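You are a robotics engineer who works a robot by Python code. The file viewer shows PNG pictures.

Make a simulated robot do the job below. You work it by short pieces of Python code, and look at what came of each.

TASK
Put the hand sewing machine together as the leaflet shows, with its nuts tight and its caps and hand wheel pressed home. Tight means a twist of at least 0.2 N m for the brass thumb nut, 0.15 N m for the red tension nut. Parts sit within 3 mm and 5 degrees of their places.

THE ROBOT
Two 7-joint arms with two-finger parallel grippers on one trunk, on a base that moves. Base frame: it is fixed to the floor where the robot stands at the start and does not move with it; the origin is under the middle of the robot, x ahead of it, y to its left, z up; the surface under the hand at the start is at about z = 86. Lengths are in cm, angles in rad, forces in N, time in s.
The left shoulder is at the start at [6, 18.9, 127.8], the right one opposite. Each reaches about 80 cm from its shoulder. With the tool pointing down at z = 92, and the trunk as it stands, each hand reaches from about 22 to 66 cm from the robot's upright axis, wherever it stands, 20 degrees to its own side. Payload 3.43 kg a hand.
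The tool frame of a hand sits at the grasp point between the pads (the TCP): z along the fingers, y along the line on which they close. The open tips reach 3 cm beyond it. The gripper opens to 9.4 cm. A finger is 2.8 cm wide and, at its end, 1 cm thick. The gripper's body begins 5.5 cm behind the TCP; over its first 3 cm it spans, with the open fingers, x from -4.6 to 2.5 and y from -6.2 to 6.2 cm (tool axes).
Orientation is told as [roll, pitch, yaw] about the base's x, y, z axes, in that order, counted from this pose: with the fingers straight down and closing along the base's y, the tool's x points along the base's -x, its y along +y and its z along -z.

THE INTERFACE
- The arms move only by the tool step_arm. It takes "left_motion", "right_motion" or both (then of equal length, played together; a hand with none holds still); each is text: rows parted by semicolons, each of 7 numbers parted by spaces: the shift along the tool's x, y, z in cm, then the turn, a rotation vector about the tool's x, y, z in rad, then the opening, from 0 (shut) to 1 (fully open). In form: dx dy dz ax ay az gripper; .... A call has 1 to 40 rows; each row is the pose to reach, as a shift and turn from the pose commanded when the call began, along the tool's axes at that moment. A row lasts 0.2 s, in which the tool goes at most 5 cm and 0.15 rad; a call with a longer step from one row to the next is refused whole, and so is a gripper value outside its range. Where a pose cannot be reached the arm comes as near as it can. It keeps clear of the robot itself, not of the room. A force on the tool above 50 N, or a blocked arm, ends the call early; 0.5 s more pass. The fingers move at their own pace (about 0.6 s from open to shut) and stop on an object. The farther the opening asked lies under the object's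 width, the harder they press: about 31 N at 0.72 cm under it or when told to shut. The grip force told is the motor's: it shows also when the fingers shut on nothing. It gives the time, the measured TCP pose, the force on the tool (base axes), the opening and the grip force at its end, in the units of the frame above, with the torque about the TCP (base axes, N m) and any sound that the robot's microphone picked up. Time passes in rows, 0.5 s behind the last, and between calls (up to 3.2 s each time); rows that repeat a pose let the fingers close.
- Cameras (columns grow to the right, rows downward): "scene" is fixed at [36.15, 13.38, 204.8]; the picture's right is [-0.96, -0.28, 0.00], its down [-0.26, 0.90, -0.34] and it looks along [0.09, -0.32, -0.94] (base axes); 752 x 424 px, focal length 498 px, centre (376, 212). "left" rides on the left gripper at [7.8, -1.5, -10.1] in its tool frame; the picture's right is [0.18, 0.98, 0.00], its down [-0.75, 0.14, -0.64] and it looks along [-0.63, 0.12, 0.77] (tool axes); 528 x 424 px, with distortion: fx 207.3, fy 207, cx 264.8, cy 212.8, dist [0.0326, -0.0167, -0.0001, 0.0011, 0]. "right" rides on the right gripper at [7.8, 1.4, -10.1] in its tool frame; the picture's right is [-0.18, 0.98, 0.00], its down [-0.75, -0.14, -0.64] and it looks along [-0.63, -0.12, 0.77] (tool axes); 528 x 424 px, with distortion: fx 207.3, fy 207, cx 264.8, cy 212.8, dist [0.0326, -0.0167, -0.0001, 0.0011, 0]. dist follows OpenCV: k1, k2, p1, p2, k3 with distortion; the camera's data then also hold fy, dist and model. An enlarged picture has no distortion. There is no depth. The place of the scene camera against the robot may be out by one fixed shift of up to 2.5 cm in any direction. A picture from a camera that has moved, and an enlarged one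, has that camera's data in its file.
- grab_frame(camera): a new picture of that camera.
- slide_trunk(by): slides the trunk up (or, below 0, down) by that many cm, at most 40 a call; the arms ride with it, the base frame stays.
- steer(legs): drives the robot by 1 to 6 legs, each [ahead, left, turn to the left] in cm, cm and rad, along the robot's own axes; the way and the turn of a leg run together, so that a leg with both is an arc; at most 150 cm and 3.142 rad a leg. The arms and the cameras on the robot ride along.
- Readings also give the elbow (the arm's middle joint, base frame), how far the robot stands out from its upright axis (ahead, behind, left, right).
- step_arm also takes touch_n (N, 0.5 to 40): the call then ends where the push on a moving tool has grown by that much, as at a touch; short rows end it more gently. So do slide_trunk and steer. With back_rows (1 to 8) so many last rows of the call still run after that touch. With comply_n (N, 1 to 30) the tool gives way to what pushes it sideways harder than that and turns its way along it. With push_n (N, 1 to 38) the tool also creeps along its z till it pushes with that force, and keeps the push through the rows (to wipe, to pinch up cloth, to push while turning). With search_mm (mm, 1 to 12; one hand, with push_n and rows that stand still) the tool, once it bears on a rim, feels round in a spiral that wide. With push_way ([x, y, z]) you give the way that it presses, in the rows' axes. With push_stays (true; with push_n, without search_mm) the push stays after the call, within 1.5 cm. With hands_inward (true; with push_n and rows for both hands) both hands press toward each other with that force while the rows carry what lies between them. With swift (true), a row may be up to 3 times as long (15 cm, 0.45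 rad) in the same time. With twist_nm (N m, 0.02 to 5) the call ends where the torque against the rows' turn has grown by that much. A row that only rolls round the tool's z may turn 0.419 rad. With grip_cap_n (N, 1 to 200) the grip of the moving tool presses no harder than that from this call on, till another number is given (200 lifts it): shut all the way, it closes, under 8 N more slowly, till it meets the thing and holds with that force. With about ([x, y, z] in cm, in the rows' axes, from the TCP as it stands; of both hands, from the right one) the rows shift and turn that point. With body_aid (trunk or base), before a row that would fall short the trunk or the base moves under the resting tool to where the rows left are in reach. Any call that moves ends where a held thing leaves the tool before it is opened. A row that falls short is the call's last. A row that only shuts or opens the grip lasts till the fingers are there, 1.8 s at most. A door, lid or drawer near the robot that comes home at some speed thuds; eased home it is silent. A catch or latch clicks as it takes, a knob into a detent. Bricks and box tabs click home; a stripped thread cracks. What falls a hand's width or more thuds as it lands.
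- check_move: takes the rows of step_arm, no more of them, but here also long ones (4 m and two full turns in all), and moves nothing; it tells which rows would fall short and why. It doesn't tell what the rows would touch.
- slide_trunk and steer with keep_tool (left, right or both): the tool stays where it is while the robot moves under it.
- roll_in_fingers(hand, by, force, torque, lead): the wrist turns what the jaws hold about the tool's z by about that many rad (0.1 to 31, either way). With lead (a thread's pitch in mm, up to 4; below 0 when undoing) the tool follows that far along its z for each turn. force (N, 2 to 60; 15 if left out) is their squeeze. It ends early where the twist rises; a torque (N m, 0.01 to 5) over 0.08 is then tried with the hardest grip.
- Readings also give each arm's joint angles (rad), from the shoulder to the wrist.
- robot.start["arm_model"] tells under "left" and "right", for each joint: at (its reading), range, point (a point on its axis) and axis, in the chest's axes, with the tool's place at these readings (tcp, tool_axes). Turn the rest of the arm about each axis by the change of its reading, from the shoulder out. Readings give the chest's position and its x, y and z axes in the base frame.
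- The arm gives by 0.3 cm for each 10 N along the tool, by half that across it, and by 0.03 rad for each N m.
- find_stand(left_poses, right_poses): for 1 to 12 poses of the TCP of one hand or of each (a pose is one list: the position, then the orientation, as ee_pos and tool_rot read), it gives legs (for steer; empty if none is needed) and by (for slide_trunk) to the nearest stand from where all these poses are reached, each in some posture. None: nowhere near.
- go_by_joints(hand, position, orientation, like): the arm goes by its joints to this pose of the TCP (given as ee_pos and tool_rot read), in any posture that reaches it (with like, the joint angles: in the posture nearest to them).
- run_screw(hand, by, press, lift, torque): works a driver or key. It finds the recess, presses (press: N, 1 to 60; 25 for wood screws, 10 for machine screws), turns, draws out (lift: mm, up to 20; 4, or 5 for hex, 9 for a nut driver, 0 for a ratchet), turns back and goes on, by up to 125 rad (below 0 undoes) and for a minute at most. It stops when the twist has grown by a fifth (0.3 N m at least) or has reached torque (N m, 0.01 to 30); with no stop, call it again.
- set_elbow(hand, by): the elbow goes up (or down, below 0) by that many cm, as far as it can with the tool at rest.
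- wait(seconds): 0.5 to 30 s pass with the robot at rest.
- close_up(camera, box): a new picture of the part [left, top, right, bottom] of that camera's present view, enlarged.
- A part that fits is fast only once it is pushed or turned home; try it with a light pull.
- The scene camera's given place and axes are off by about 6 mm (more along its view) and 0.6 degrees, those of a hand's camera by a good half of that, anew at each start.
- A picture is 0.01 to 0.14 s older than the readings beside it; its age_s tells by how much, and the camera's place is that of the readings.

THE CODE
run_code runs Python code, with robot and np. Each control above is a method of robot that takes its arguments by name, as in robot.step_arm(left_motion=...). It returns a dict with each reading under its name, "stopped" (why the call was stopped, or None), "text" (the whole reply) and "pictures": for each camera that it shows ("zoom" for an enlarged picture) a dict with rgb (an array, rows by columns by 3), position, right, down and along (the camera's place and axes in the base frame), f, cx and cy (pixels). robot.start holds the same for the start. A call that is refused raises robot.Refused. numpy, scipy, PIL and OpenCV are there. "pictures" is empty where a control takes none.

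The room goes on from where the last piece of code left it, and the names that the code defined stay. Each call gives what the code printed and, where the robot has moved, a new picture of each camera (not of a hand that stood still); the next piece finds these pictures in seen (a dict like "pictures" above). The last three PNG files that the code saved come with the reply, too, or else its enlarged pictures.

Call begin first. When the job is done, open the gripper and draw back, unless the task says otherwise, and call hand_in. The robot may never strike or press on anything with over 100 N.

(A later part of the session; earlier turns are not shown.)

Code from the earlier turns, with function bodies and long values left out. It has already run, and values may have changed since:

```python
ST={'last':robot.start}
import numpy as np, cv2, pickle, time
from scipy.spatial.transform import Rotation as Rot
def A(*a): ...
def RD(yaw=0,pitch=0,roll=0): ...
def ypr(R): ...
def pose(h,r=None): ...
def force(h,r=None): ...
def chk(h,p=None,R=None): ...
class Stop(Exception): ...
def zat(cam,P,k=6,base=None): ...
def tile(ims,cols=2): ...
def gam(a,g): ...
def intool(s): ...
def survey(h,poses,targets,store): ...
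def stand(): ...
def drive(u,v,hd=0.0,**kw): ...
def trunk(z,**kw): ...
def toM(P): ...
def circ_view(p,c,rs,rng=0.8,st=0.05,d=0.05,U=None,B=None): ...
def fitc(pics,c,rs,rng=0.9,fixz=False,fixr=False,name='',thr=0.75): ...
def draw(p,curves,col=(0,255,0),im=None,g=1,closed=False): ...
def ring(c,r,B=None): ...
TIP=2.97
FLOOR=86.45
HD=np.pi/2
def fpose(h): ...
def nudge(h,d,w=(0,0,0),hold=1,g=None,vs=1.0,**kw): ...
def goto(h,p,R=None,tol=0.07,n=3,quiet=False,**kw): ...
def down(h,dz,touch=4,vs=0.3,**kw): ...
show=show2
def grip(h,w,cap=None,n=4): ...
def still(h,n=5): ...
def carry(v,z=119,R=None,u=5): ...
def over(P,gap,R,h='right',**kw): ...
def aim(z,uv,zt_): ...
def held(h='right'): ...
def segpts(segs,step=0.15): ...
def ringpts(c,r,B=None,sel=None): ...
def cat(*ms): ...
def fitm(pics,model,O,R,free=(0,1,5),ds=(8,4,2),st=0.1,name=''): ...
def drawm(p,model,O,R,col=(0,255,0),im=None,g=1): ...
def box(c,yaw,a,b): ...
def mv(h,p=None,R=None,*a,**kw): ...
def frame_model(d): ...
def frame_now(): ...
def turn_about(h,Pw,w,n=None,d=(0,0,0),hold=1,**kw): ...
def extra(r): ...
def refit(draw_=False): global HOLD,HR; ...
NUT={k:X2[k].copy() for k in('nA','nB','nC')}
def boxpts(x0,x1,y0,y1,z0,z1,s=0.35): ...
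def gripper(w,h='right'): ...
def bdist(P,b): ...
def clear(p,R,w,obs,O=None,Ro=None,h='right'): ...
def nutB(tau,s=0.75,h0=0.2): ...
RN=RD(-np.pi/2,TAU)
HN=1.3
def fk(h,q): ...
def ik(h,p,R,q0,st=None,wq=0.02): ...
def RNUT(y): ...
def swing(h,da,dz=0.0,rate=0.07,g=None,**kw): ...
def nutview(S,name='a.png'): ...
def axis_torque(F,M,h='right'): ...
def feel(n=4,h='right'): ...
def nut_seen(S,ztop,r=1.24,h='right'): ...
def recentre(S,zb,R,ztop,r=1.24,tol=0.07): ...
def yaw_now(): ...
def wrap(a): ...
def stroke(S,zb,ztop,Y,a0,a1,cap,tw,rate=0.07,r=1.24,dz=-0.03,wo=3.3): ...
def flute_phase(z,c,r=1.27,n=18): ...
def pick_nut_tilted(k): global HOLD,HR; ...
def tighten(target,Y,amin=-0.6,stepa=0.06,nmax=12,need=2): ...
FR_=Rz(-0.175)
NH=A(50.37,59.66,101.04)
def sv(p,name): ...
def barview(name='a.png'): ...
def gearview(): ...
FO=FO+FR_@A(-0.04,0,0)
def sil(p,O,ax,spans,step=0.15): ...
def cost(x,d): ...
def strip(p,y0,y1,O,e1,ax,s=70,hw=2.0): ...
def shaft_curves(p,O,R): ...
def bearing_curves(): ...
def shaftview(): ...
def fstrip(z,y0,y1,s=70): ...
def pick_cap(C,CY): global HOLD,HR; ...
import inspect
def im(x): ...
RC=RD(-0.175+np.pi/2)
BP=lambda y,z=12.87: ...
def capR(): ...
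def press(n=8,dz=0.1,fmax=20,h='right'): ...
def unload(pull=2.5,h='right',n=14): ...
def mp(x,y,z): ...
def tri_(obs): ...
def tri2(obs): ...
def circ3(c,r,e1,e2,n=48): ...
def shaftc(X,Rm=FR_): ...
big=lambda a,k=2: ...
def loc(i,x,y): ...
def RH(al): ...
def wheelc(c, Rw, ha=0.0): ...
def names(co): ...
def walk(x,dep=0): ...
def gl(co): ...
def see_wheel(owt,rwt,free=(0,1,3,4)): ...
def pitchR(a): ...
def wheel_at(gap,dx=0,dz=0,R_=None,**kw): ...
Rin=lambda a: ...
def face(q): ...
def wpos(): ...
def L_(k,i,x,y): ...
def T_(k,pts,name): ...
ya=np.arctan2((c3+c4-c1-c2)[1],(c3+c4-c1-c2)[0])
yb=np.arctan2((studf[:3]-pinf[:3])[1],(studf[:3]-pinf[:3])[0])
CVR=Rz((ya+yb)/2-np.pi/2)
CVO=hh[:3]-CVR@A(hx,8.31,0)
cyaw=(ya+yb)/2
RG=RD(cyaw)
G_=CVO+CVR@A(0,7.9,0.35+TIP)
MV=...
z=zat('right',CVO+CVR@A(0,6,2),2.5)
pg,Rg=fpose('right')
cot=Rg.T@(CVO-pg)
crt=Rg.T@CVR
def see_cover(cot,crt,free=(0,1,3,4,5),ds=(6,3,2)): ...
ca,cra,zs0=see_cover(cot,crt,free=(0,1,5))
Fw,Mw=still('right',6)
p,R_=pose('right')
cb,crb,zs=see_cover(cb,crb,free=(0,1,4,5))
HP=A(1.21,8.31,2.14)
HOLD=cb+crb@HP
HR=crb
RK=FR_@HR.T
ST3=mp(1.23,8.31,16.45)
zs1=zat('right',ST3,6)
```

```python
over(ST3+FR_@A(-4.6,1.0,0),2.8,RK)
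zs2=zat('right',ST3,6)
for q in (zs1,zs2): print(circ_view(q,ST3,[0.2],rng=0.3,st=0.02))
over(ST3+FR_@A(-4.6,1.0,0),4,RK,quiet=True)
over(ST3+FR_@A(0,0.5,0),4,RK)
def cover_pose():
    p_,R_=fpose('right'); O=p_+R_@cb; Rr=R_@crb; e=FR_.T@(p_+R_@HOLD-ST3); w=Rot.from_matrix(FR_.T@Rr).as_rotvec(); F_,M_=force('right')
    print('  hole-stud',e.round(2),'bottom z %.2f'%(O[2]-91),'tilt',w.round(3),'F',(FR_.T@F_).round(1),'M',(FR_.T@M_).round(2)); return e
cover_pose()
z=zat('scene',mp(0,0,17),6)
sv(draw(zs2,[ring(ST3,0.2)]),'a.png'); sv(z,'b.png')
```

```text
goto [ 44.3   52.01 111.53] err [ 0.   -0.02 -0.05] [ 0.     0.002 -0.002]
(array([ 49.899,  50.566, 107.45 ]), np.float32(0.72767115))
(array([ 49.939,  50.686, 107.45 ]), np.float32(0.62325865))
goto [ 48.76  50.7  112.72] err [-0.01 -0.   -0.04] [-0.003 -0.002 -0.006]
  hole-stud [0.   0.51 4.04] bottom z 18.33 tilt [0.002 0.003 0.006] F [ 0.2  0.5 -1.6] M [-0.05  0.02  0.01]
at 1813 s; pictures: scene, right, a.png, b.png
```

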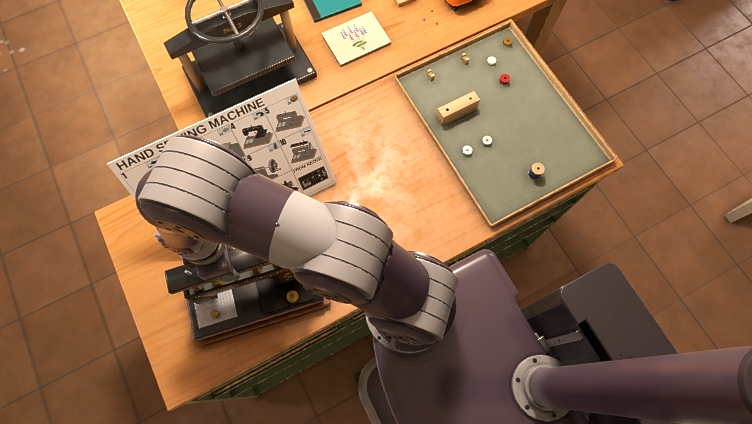

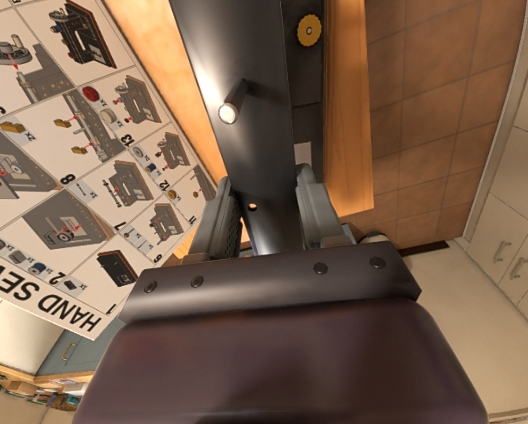

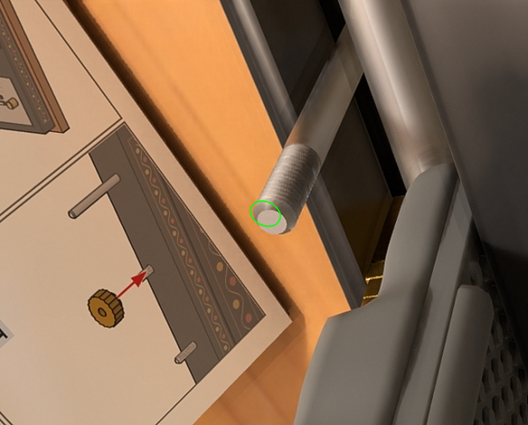

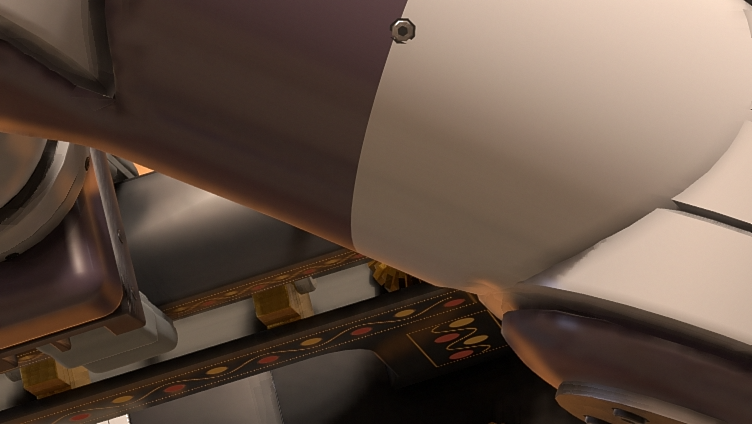

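```python
ST3=A(49.93,50.63,107.45)
over(ST3+FR_@A(0,0.4,0),2.6,RK,vs=0.5); cover_pose()
st=down('right',1.3,touch=4,vs=0.15); cover_pose()
if not st:
    over(ST3,1.0,RK,vs=0.2,tol=0.05); cover_pose()
    st=down('right',0.9,touch=4,vs=0.05); cover_pose()
p_,R_=pose('right'); z=zat('right',p_+R_@HOLD,6); sv(z,'a.png')
```

```text
goto [ 48.74  50.78 111.27] err [-0.01 -0.08  0.01] [-0.    -0.006 -0.002]
  hole-stud [-0.01  0.49  2.59] bottom z 16.91 tilt [-0.001  0.006  0.002] F [ 0.8 -0.2 -2. ] M [ 0.03  0.02 -0.02]
 R [ 48.8   50.73 109.96] ypr [1.405 0.005 0.005] w 4.38 gf 30.9 F [-0.4 -0.3 -2.5] M [-0.02 -0.02 -0.01] 
  hole-stud [0.03 0.44 1.27] bottom z 15.59 tilt [-0.001  0.006  0.002] F [-0.4 -0.4 -2.5] M [-0.02 -0.02 -0.01]
goto [ 48.68  50.29 109.73] err [-0.03  0.01 -0.05] [-0.001  0.005 -0.003]
  hole-stud [ 0.03 -0.    1.06] bottom z 15.35 tilt [ 0.001 -0.005  0.003] F [ 0.4  0.1 -2.6] M [-0.01  0.01  0.01]
 R [ 48.74  50.37 108.76] ypr [ 1.406  0.003 -0.006] w 4.38 gf 30.8 F [-0.3  0.6 -3.4] M [-0.02 -0.02 -0.01] 
  hole-stud [0.01 0.16 0.08] bottom z 14.37 tilt [ 0.002 -0.005  0.003] F [-0.4  0.5 -3.4] M [-0.02 -0.02 -0.01]
at 1824 s; pictures: scene, right, a.png
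```

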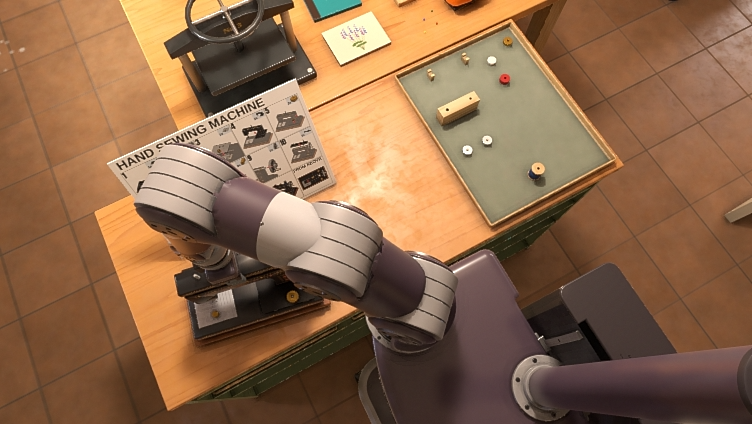

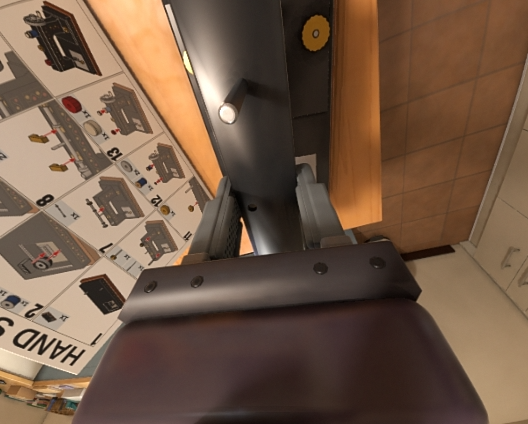

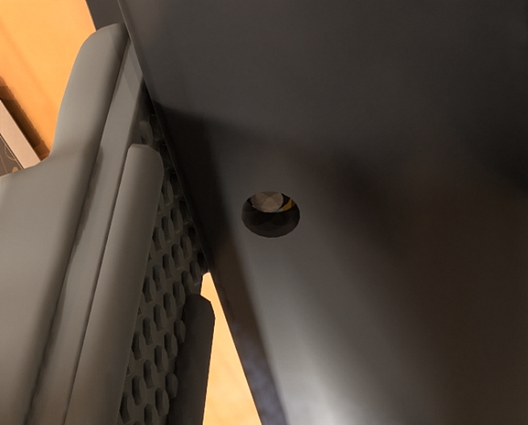

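```python
st=down('right',0.6,touch=4,vs=0.05); cover_pose()
p_,R_=pose('right'); z1=zat('right',p_+R_@HOLD,6)
if not st:
    st=down('right',1.5,touch=4,vs=0.05); cover_pose()
p_,R_=pose('right'); z2=zat('right',p_+R_@HOLD,6); sv(tile([z1.rgb,z2.rgb]),'a.png')
sv(zat('scene',mp(-2,10,13),5),'b.png')
```

```text
R [ 48.54  50.41 108.23] ypr [ 1.406  0.003 -0.006] w 4.38 gf 30.8 F [ 0.3 -0.3 -1.5] M [-0.04 -0.01 -0.02] 
  hole-stud [-0.05  0.03 -0.4 ] bottom z 13.89 tilt [ 0.001 -0.005  0.003] F [ 0.3 -0.2 -1.5] M [-0.03 -0.01 -0.02]
   > stopped in row 26 (right hand): touch
 R [ 48.71  50.28 107.17] ypr [ 1.406  0.001 -0.006] w 4.38 gf 30.8 F [-0.6 -0.3 -0.2] M [0.14 0.   0.03] STOPPED
  hole-stud [-0.02  0.03 -1.51] bottom z 12.77 tilt [ 0.003 -0.005  0.003] F [-0.5 -0.4 -0.2] M [0.14 0.03 0.03]
at 1833 s; pictures: scene, right, a.png, b.png
```

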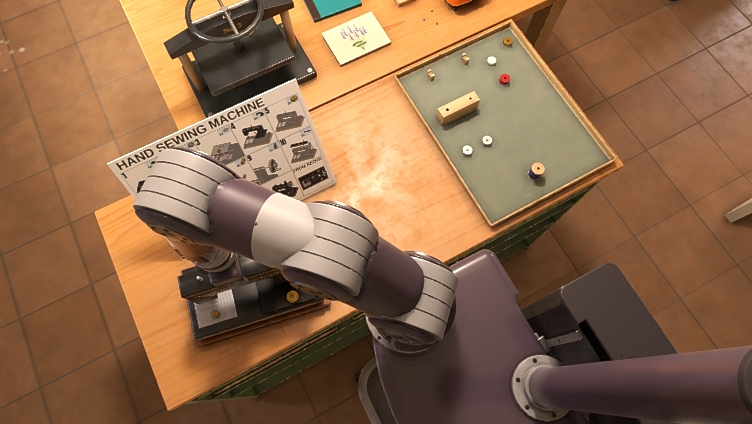

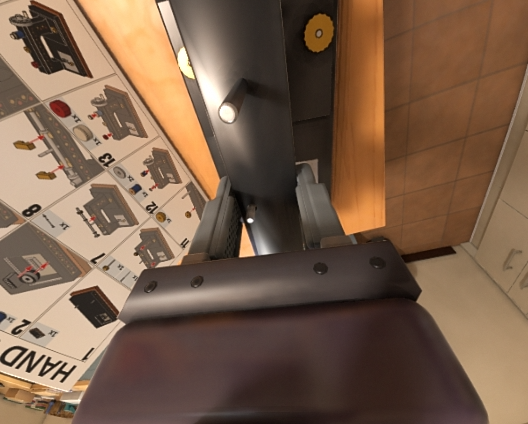

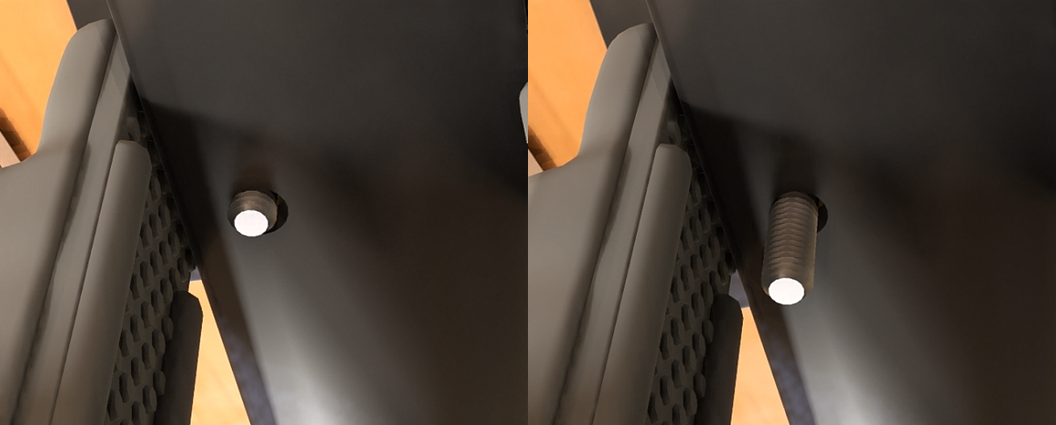

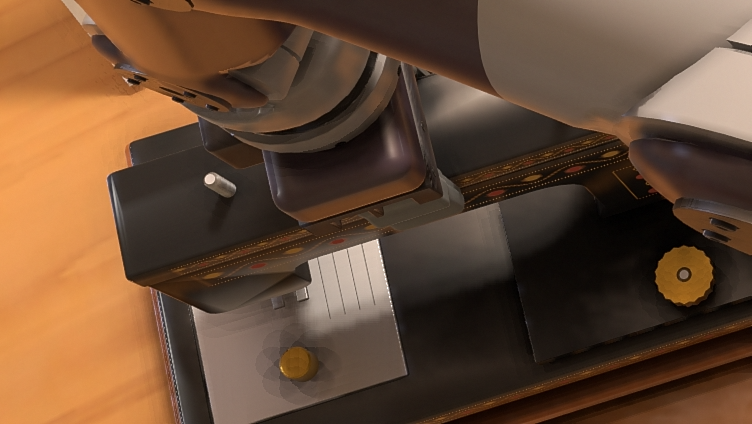

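```python
r=press(5,0.08,4); cover_pose()
nudge('right',[0,0,0.15],vs=0.1)
grip('right',6.0); nudge('right',[0,0,10],vs=1.0)
KV={}
def cov_curves(z0=12.8):
    return [np.array([mp(sx*2.2,-3.4,z0),mp(sx*2.2,19.35,z0)]) for sx in(1,-1)]+[ring(mp(0.02,0.84,z0+7.11),0.29),ring(mp(0.02,14.8,z0+4.35),0.2),ring(ST3,0.2)]
poses=[(mp(-4,8,26),RD(-0.175,0.0)),(mp(-9,8,20),RD(-0.175,-0.35)),(mp(-9,16,20),RD(-0.175,-0.35)),(mp(-9,0,22),RD(-0.175,-0.35))]
for p_,R_ in poses: print(chk('right',p_,R_)[:100], (p_+R_@A(8.47,1.44,-10.5)).round(1))
```

```text
z 107.17 [48.72 50.29] F [-0.1 -0.8 -1.1] M [-0.07  0.06  0.01] w 4.38 []
  z 107.17 [48.71 50.26] F [-0.5  0.2  1.1] M [0.1  0.11 0.06] w 4.38 []
  z 107.16 [48.71 50.26] F [1.1 0.6 4.4] M [0.14 0.16 0.05] w 4.38 []
  hole-stud [-0.04 -0.01 -1.53] bottom z 12.76 tilt [ 0.003 -0.001  0.002] F [1.  0.8 4.4] M [0.11 0.18 0.05]
grip R [ 48.73  50.19 107.26] ypr [ 1.405  0.004 -0.004] w 6.01 gf 0.0 F [ 0.  -0.7  0.2] M [-0.03 -0.01  0.  ] 
every row is in reach [ 36.6  54.  127.5]
every row is in reach [ 28.7  55.4 118. ]
every row is in reach [ 30.1  63.3 118. ]
every row is in reach [ 27.3  47.6 120. ]
at 1840 s; pictures: scene, right
```

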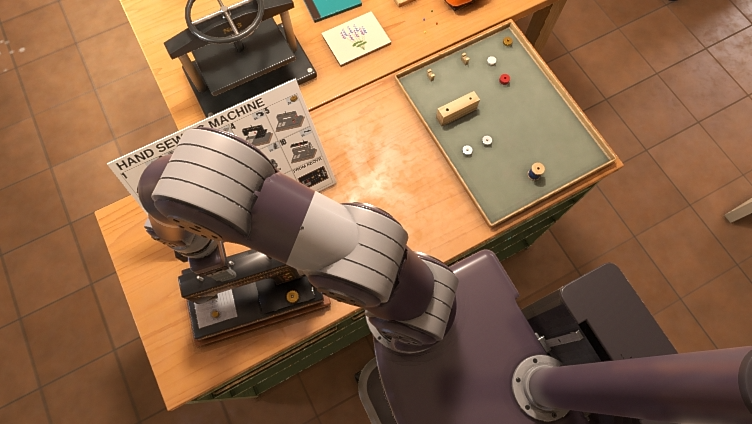

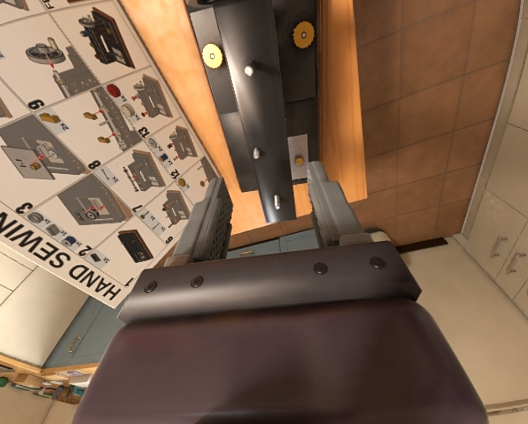

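```python
PIN=mp(0.02,0.84,12.8+7.11); ST4=mp(0.02,14.8,12.8+4.35)
tg={'pin':(PIN,6),'st3':(ST3,6),'st4':(ST4,6),'head':(mp(-2.2,17,12.8),5),'tail':(mp(-2.2,-2,12.8),5)}
poses=[(mp(0,12,26),RC),(mp(0,5,26),RC),(mp(-4,8,26),RD(-0.175,0.0)),(mp(-9,16,21),RD(-0.175,-0.3)),(mp(-9,1,21),RD(-0.175,-0.3))]
survey('right',poses,tg,KV); print({k:len(v) for k,v in KV.items()})
mv('right',mp(-4,4,27),RD(-0.175,0.0))
sv(tile([gam(q.rgb,0.6) for q in KV['head'][-3:]+KV['tail'][-3:]],3),'a.png')
pinm=fitc(KV['pin'],PIN,[0.29],name='pin')[0]; s3=fitc(KV['st3'],ST3,[0.2],name='st3')[0]; s4=fitc(KV['st4'],ST4,[0.2],name='st4')[0]
for P in (pinm,s3,s4): print((FR_.T@(P[:3]-FO)).round(2))
```

```text
{'st3': 5, 'st4': 5, 'head': 5, 'base': 5, 'pin': 3, 'tail': 4}
 R [ 43.99  47.17 117.93] ypr [-0.173  0.001  0.   ] w 6.01 gf 0.2 F [-0.8 -0.1  0. ] M [ 0.01  0.01 -0.02] 
pin [ 47.39  43.33 111.05   0.27] views [0] score 0.71 spread [0. 0.]
st3 [ 49.97  50.63 107.29   0.2 ] views [0, 1, 2] score 0.73 spread [0.02 0.02]
st4 [ 49.78  57.16 108.15   0.2 ] views [0, 1, 2, 3, 4] score 0.60 spread [0.03 0.03]
[-0.02  0.78 20.05]
[ 1.24  8.42 16.29]
[-0.08 14.82 17.15]
at 1850 s; pictures: scene, right, a.png
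```

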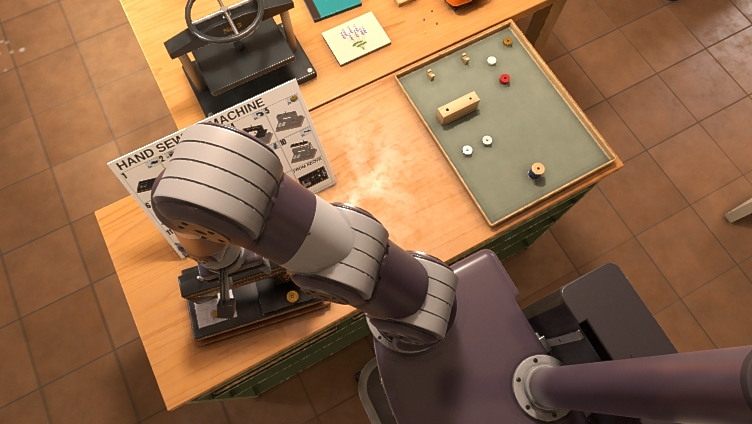

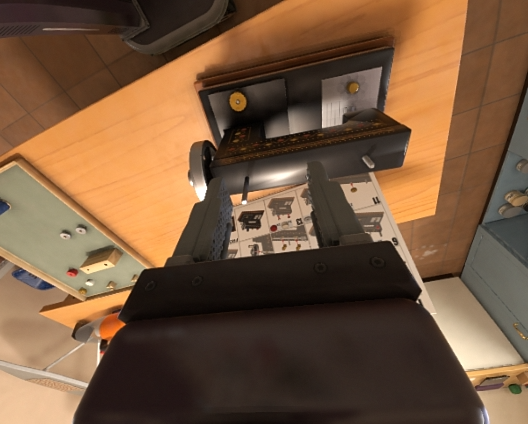

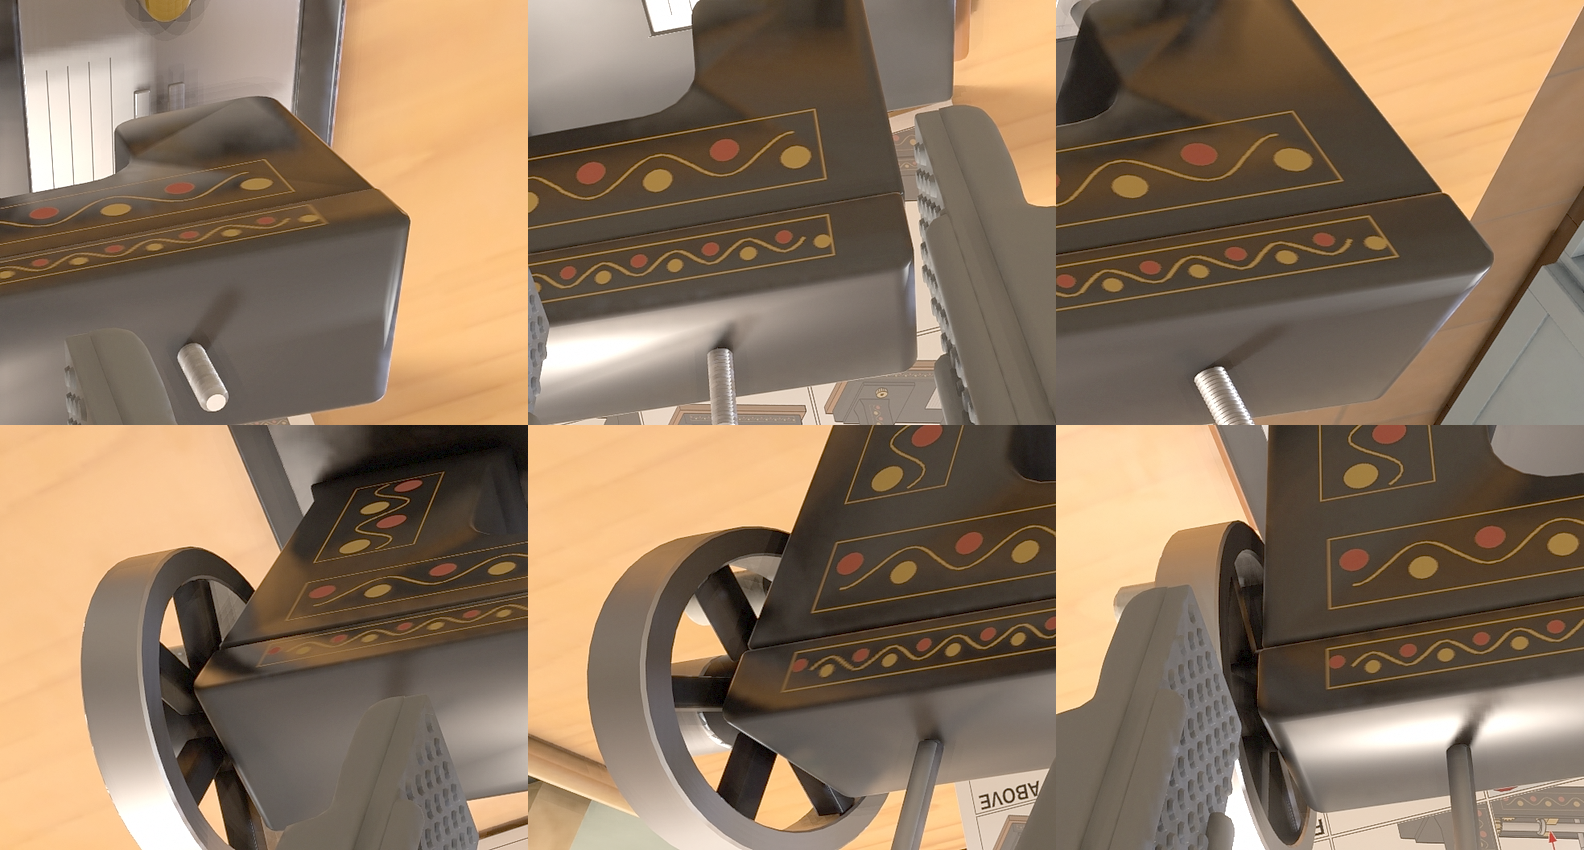

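```python
ST3=s3[:3].copy(); ST4=s4[:3].copy()
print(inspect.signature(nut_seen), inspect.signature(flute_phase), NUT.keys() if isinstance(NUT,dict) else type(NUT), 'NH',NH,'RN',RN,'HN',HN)
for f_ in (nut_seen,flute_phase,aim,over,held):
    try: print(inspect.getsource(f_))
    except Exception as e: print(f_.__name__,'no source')
carry(-47,R=RD(0.7)); trunk(128); drive(8,-47,HD); show('right')
NC=A(80.02,-39.09,87.72)
for y in (0,0.78,1.57,-0.78): print(y,chk('right',A(NC[0],NC[1],89.7),RD(y))[:150])
```

```text
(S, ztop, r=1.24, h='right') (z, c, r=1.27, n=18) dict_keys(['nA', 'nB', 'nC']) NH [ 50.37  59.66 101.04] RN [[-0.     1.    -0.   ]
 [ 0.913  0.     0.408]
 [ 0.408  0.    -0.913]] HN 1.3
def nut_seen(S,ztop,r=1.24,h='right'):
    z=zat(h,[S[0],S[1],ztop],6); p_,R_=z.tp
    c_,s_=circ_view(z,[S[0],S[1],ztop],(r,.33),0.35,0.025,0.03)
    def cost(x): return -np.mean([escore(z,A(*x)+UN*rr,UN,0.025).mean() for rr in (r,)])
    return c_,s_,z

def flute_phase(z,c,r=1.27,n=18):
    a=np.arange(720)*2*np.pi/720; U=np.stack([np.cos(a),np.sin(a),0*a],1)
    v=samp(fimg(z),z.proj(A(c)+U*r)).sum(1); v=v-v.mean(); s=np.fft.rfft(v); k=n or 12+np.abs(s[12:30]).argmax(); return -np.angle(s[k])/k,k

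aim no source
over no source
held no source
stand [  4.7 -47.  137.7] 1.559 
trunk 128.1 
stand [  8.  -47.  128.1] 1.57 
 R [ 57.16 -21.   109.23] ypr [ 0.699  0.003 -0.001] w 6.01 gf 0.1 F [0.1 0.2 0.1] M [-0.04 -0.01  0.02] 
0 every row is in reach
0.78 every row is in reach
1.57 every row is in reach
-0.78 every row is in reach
at 1860 s; pictures: scene, right, left
```

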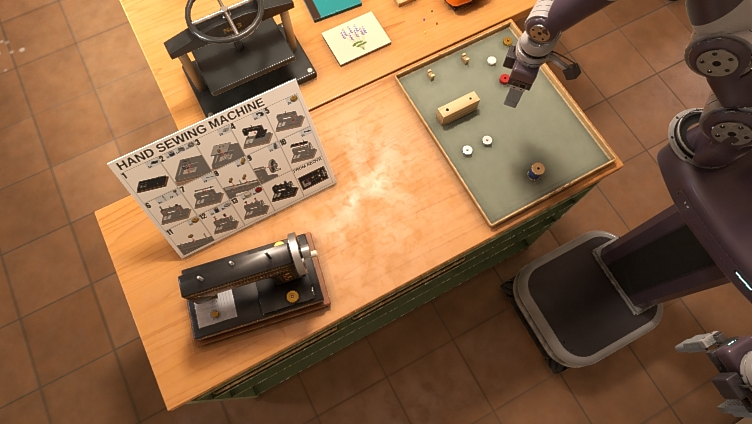

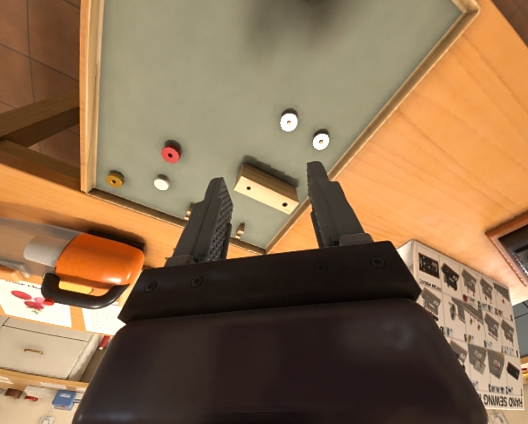

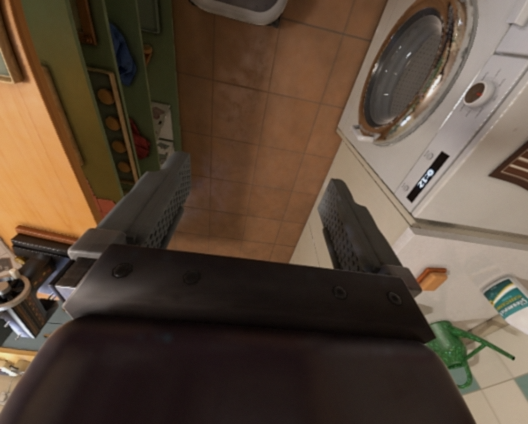

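```python
RED=A(69.80,-31.57,88.15); CAP=A(76.46,-31.7,87.7); NV={}
tg={'red':(RED,6),'cap':(CAP,6),'nC':(NC,6)}
poses=[(A(69,-31.5,96),RD(0.0)),(A(72,-31,96),RD(1.57)),(A(76,-32,96),RD(0.8)),(A(76,-33,96),RD(-0.6)),(A(79,-38,96),RD(1.2)),(A(NC[0],NC[1],95),RD(0.0))]
grip('right',9.0)
for p_,R_ in poses: print(chk('right',p_,R_)[:60])
survey('right',poses,tg,NV); print({k:len(v) for k,v in NV.items()})
sv(tile([q.rgb for q in NV['red']],3),'a.png'); sv(tile([q.rgb for q in NV['cap']],3),'b.png'); sv(tile([q.rgb for q in NV['nC']],3),'c.png')
```

```text
grip R [ 57.33 -20.91 109.34] ypr [ 0.699  0.005 -0.001] w 8.97 gf 0.0 F [ 0.3 -0.7  1. ] M [ 0.04 -0.03  0.01] 
every row is in reach
every row is in reach
every row is in reach
every row is in reach
every row is in reach
every row is in reach
{'red': 5, 'cap': 6, 'nC': 6, 'base': 6}
at 1878 s; pictures: scene, right, a.png, b.png, c.png
```

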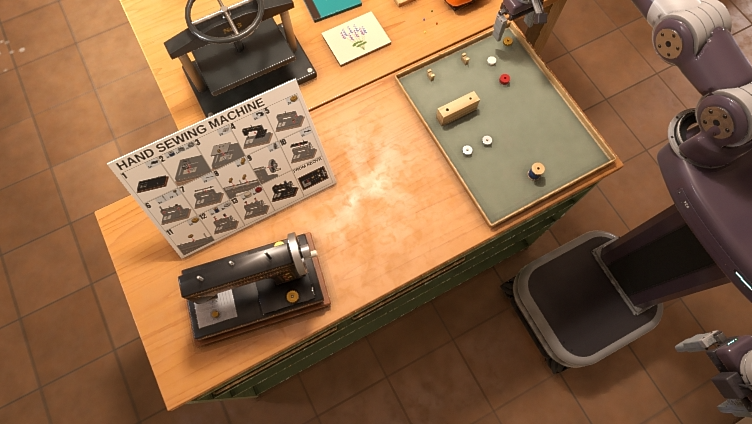

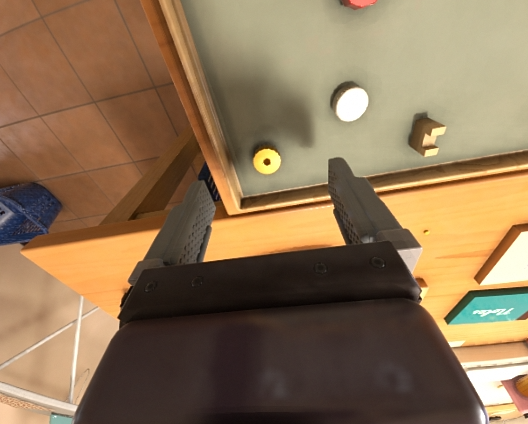

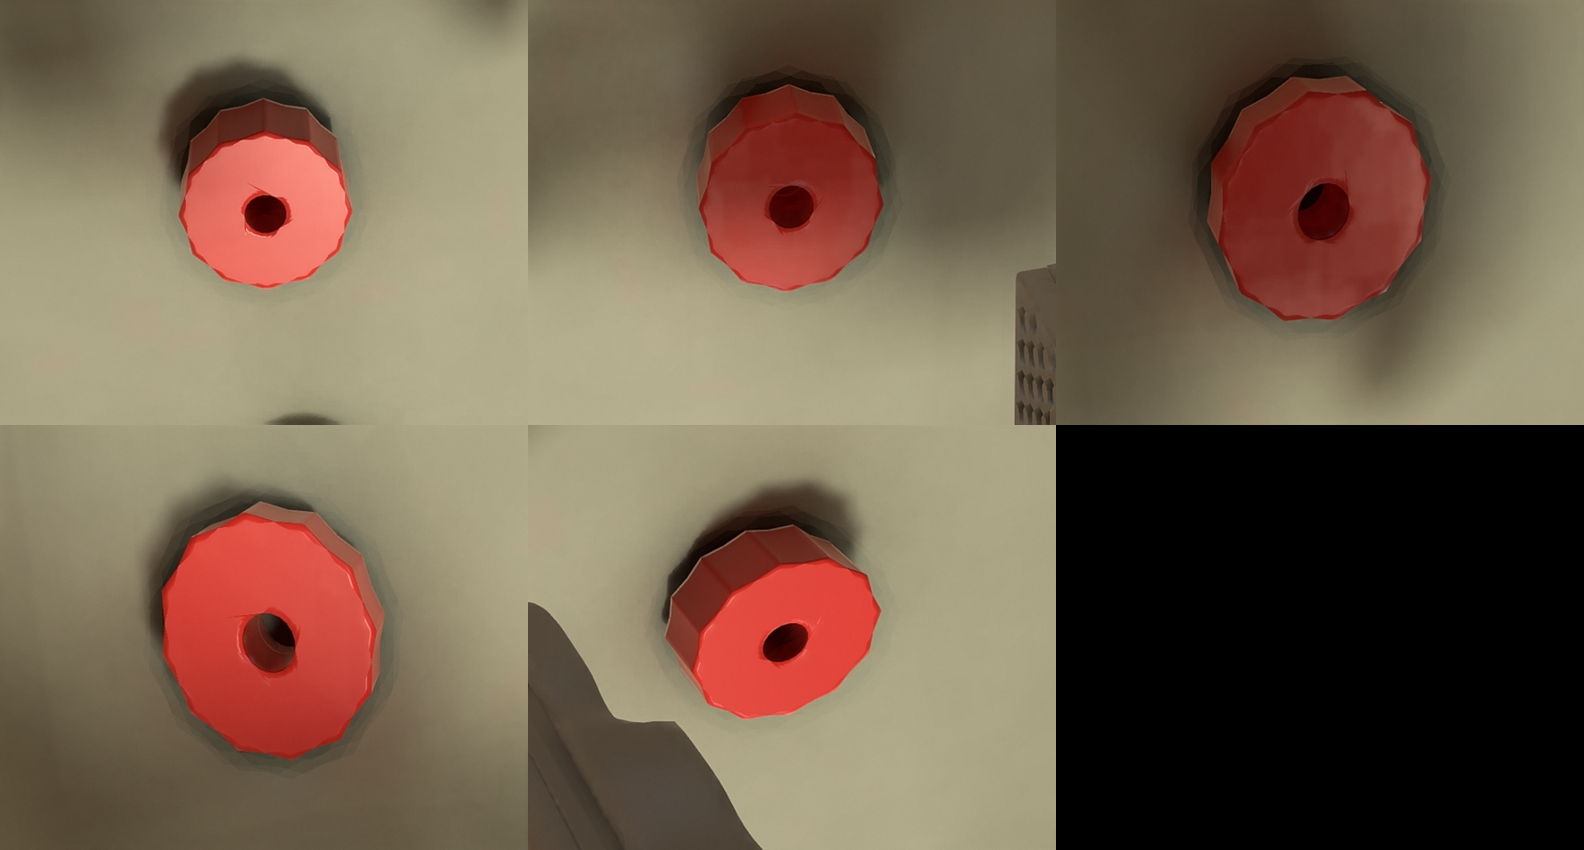

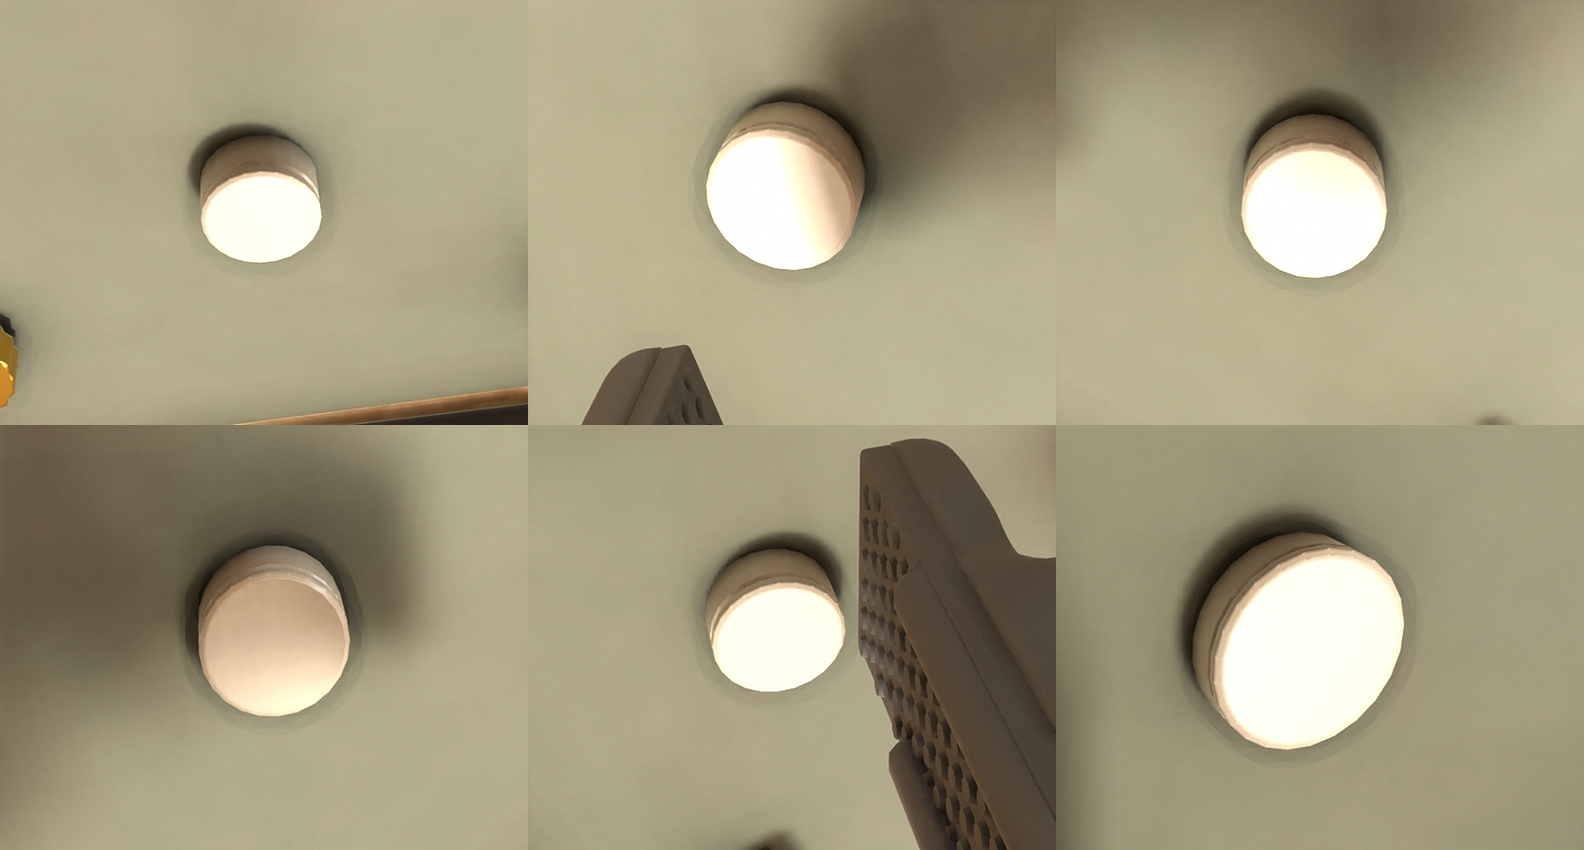

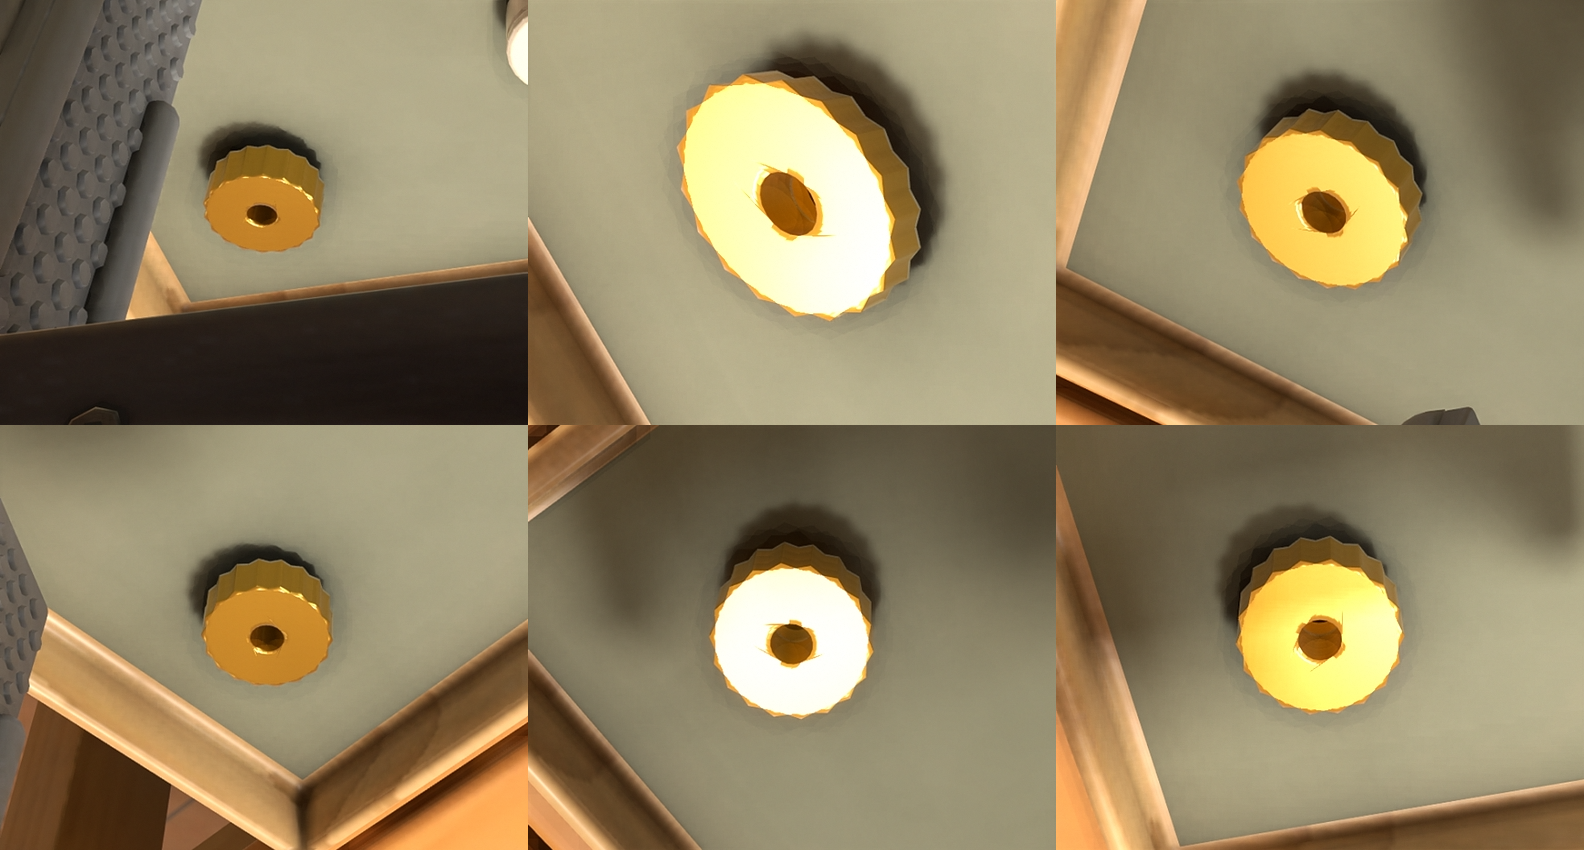

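```python
fr=fitc(NV['red'],RED,[1.34,0.33],name='red')[0]; fc_=fitc(NV['cap'],CAP,[1.18],name='cap')[0]; fn=fitc(NV['nC'],NC,[1.24,0.33],name='nC')[0]
q=NV['nC'][5]
print('corner',q.onz(1180-1056,845-425,FLOOR),q.onz(1056-1056,470-425,FLOOR),q.onz(1583-1056,781-425,FLOOR))
for k,P,r,n in (('nC',fn,1.27,18),('red',fr,1.36,12)):
    print(k,[round(flute_phase(q,P[:3],r,n)[0]%(2*np.pi/n),3) for q in NV[k]],[flute_phase(q,P[:3],r,0)[1] for q in NV[k]])
```

```text
red [ 69.87 -31.57  88.15   1.34   0.33] views [0, 1, 2, 3, 4] score 0.54 spread [0.06 0.03]
cap [ 76.7  -31.77  87.57   1.18] views [0, 1, 2, 3, 4, 5] score 0.55 spread [0.05 0.04]
nC [ 80.05 -39.08  87.74   1.25   0.33] views [0, 1, 2, 3, 4, 5] score 0.57 spread [0.05 0.05]
corner [ 84.243 -42.486  86.45 ] [ 77.211 -42.616  86.45 ] [ 84.21  -35.055  86.45 ]
nC [np.float32(0.115), np.float32(0.099), np.float32(0.143), np.float32(0.008), np.float32(0.054), np.float32(0.047)] [np.int64(19), np.int64(21), np.int64(19), np.int64(20), np.int64(19), np.int64(18)]
red [np.float32(0.491), np.float32(0.309), np.float32(0.453), np.float32(0.219), np.float32(0.453)] [np.int64(14), np.int64(13), np.int64(16), np.int64(13), np.int64(13)]
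at 1878 s; pictures: none, as the robot has not moved
```

```python
def pick_round(C,rs,yaw,wo,zbot=None,tipgap=0.25,cap=200,lift=3,hov=2.2):
    global HOLD,HR
    zbot=FLOOR if zbot is None else zbot; C=A(C[:3]); R_=RD(yaw); zt_=zbot+tipgap+TIP
    mv('right',A(C[0],C[1],max(pose('right')[0][2],zt_+hov+2)),R_,g=wo/9.4,quiet=True)
    goto('right',A(C[0],C[1],zt_+hov),R_,vs=1.0)
    z=zat('right',C,6); c_,s_=circ_view(z,C,rs,0.4,0.025,0.03); print('seen',c_.round(2),s_)
    if s_<0.3: raise Stop('not seen')
    goto('right',A(c_[0],c_[1],zt_+max(0.9,C[2]-zbot-tipgap+0.1)),R_,vs=0.5,tol=0.06)
    if down('right',pose('right')[0][2]-zt_,touch=4,vs=0.15): raise Stop('touched')
    goto('right',A(c_[0],c_[1],zt_),R_,vs=0.2,tol=0.07,n=2)
    za=zat('right',C,6); c_,s_=circ_view(za,c_,rs,0.4,0.025,0.03); pa,Ra=za.tp; print('in tool',(Ra.T@(c_-pa)).round(2),s_)
    grip('right',0,cap=cap); pg,Rg=fpose('right'); ot=Rg.T@(c_-pg); hz=C[2]-zbot
    nudge('right',[0,0,lift],vs=0.3); show('right')
    ot,zt=see_round(A(ot[0],0,ot[2]),rs); HOLD=ot+A(0,0,hz); HR=np.diag([1.,-1,-1]); print('HOLD',HOLD)
    sv(tile([draw(za,[ring(c_,r) for r in rs]),draw(zt,[ring(ot,r) for r in rs])]),'a.png'); return ot
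def see_round(ot,rs):
    p_,R_=fpose('right'); zt=intool(zat('right',p_+R_@ot,6)); c_,s_=circ_view(zt,ot,rs,0.3,0.02,0.03); print('top in tool',c_.round(2),s_); return c_,zt
ot=pick_round(fn,(1.24,0.33),1.57,3.5)
```

```text
goto [ 80.09 -39.09  91.94] err [-0.04  0.01 -0.07] [-0.001  0.    -0.001]
seen [ 80.05 -39.08  87.74] 0.6389447
goto [ 80.03 -38.96  90.71] err [ 0.02 -0.13  0.1 ] [-0.     0.    -0.001]
 R [ 80.25 -38.97  89.67] ypr [ 1.571 -0.001 -0.   ] w 3.51 gf 0.0 F [ 0.1 -0.4  0.6] M [ 0.02 -0.01  0.  ] 
goto [ 80.08 -39.04  89.78] err [-0.03 -0.04 -0.11] [-0.     0.    -0.001]
in tool [-0.08  0.    2.03] 0.56259036
grip R [ 80.13 -38.93  89.8 ] ypr [ 1.571 -0.001 -0.   ] w 2.43 gf 31.4 F [ 0.3 -0.3 -0.5] M [ 0.02 -0.04 -0.02] 
 R [ 79.97 -39.03  92.66] ypr [ 1.571 -0.001  0.001] w 2.43 gf 31.3 F [0.5 0.2 0.6] M [ 0.   -0.04 -0.01] 
top in tool [-0.07  0.    2.05] 0.5266637
HOLD [-0.068  0.     3.34 ]
at 1893 s; pictures: scene, right, a.png
```

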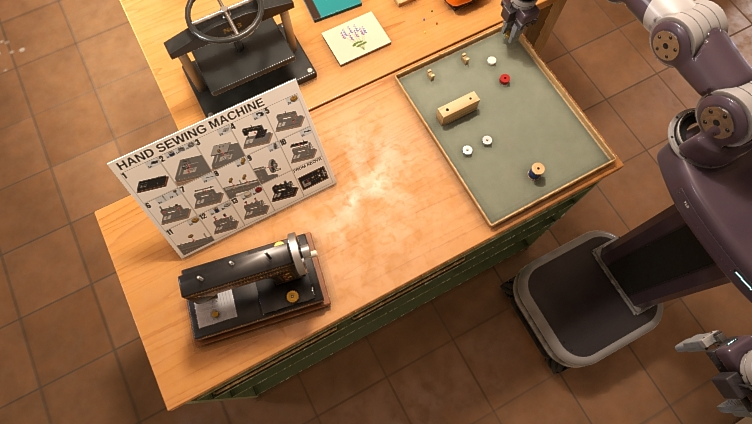

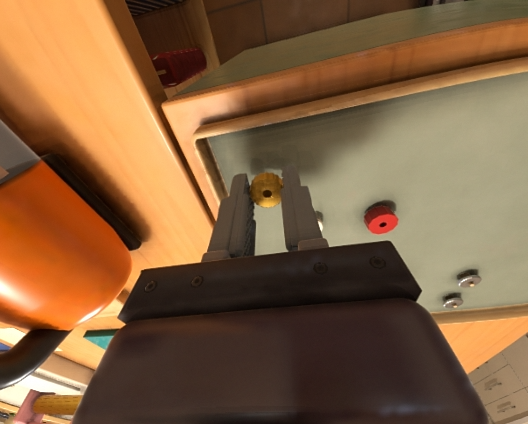

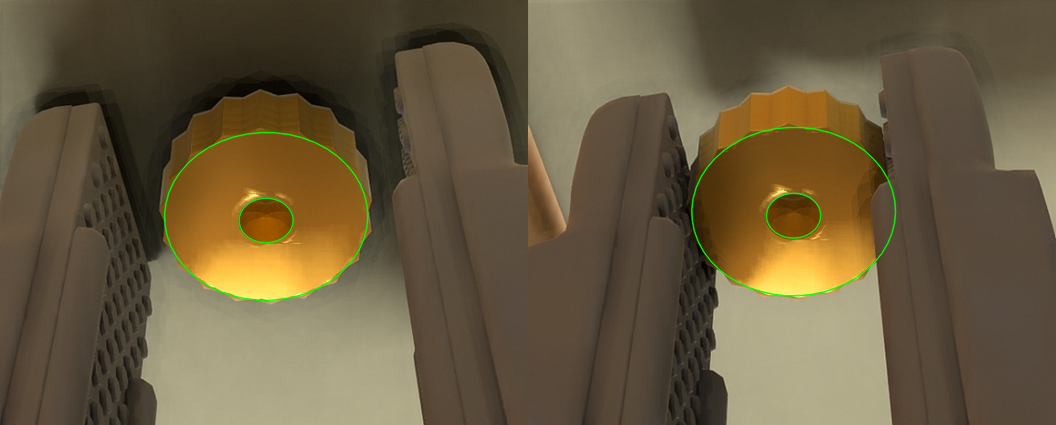

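```python
def to_machine(v=18,R_=None):
    R_=RC if R_ is None else R_
    p,Rn=pose('right'); s_,hd_=stand()
    mv('right',A(p[0],p[1],max(p[2],97)),Rn,quiet=True); mv('right',A(54,s_[1]+26,108),R_,quiet=True)
    if s_[0]>5.5: drive(5,s_[1],HD)
    trunk(138); carry(v,R=R_); print(stand())
to_machine()
YN=0.87; RN1=RD(YN+1.3)
ot,zt=see_round(ot,(1.24,0.33))
over(ST3,3.0,RN1)
z=zat('right',ST3,6); c_,s_=circ_view(z,ST3,[0.2],0.3,0.02,0.03); print(c_,s_,ST3)
sv(draw(z,[ring(c_,0.2)]),'a.png'); print([l for l in ST['last']['text'].split('\n') if 'allow' in l])
```

```text
stand [  5.1 -47.1 128.1] 1.57 
trunk 137.9 
stand [  5.1  18.3 138. ] 1.565 
(array([  5.149,  18.335, 137.97 ]), np.float64(1.5648918444691702))
top in tool [-0.09  0.    2.05] 0.62120956
goto [ 50.06  50.56 113.7 ] err [-0.05  0.02 -0.07] [-0.002 -0.004  0.004]
[ 49.928  50.674 107.293] 0.5403808 [ 49.968  50.634 107.293]
["right joints allow a turn about the tool's z of: [4.363, -1.571]"]
at 1908 s; pictures: scene, right, left, a.png
```

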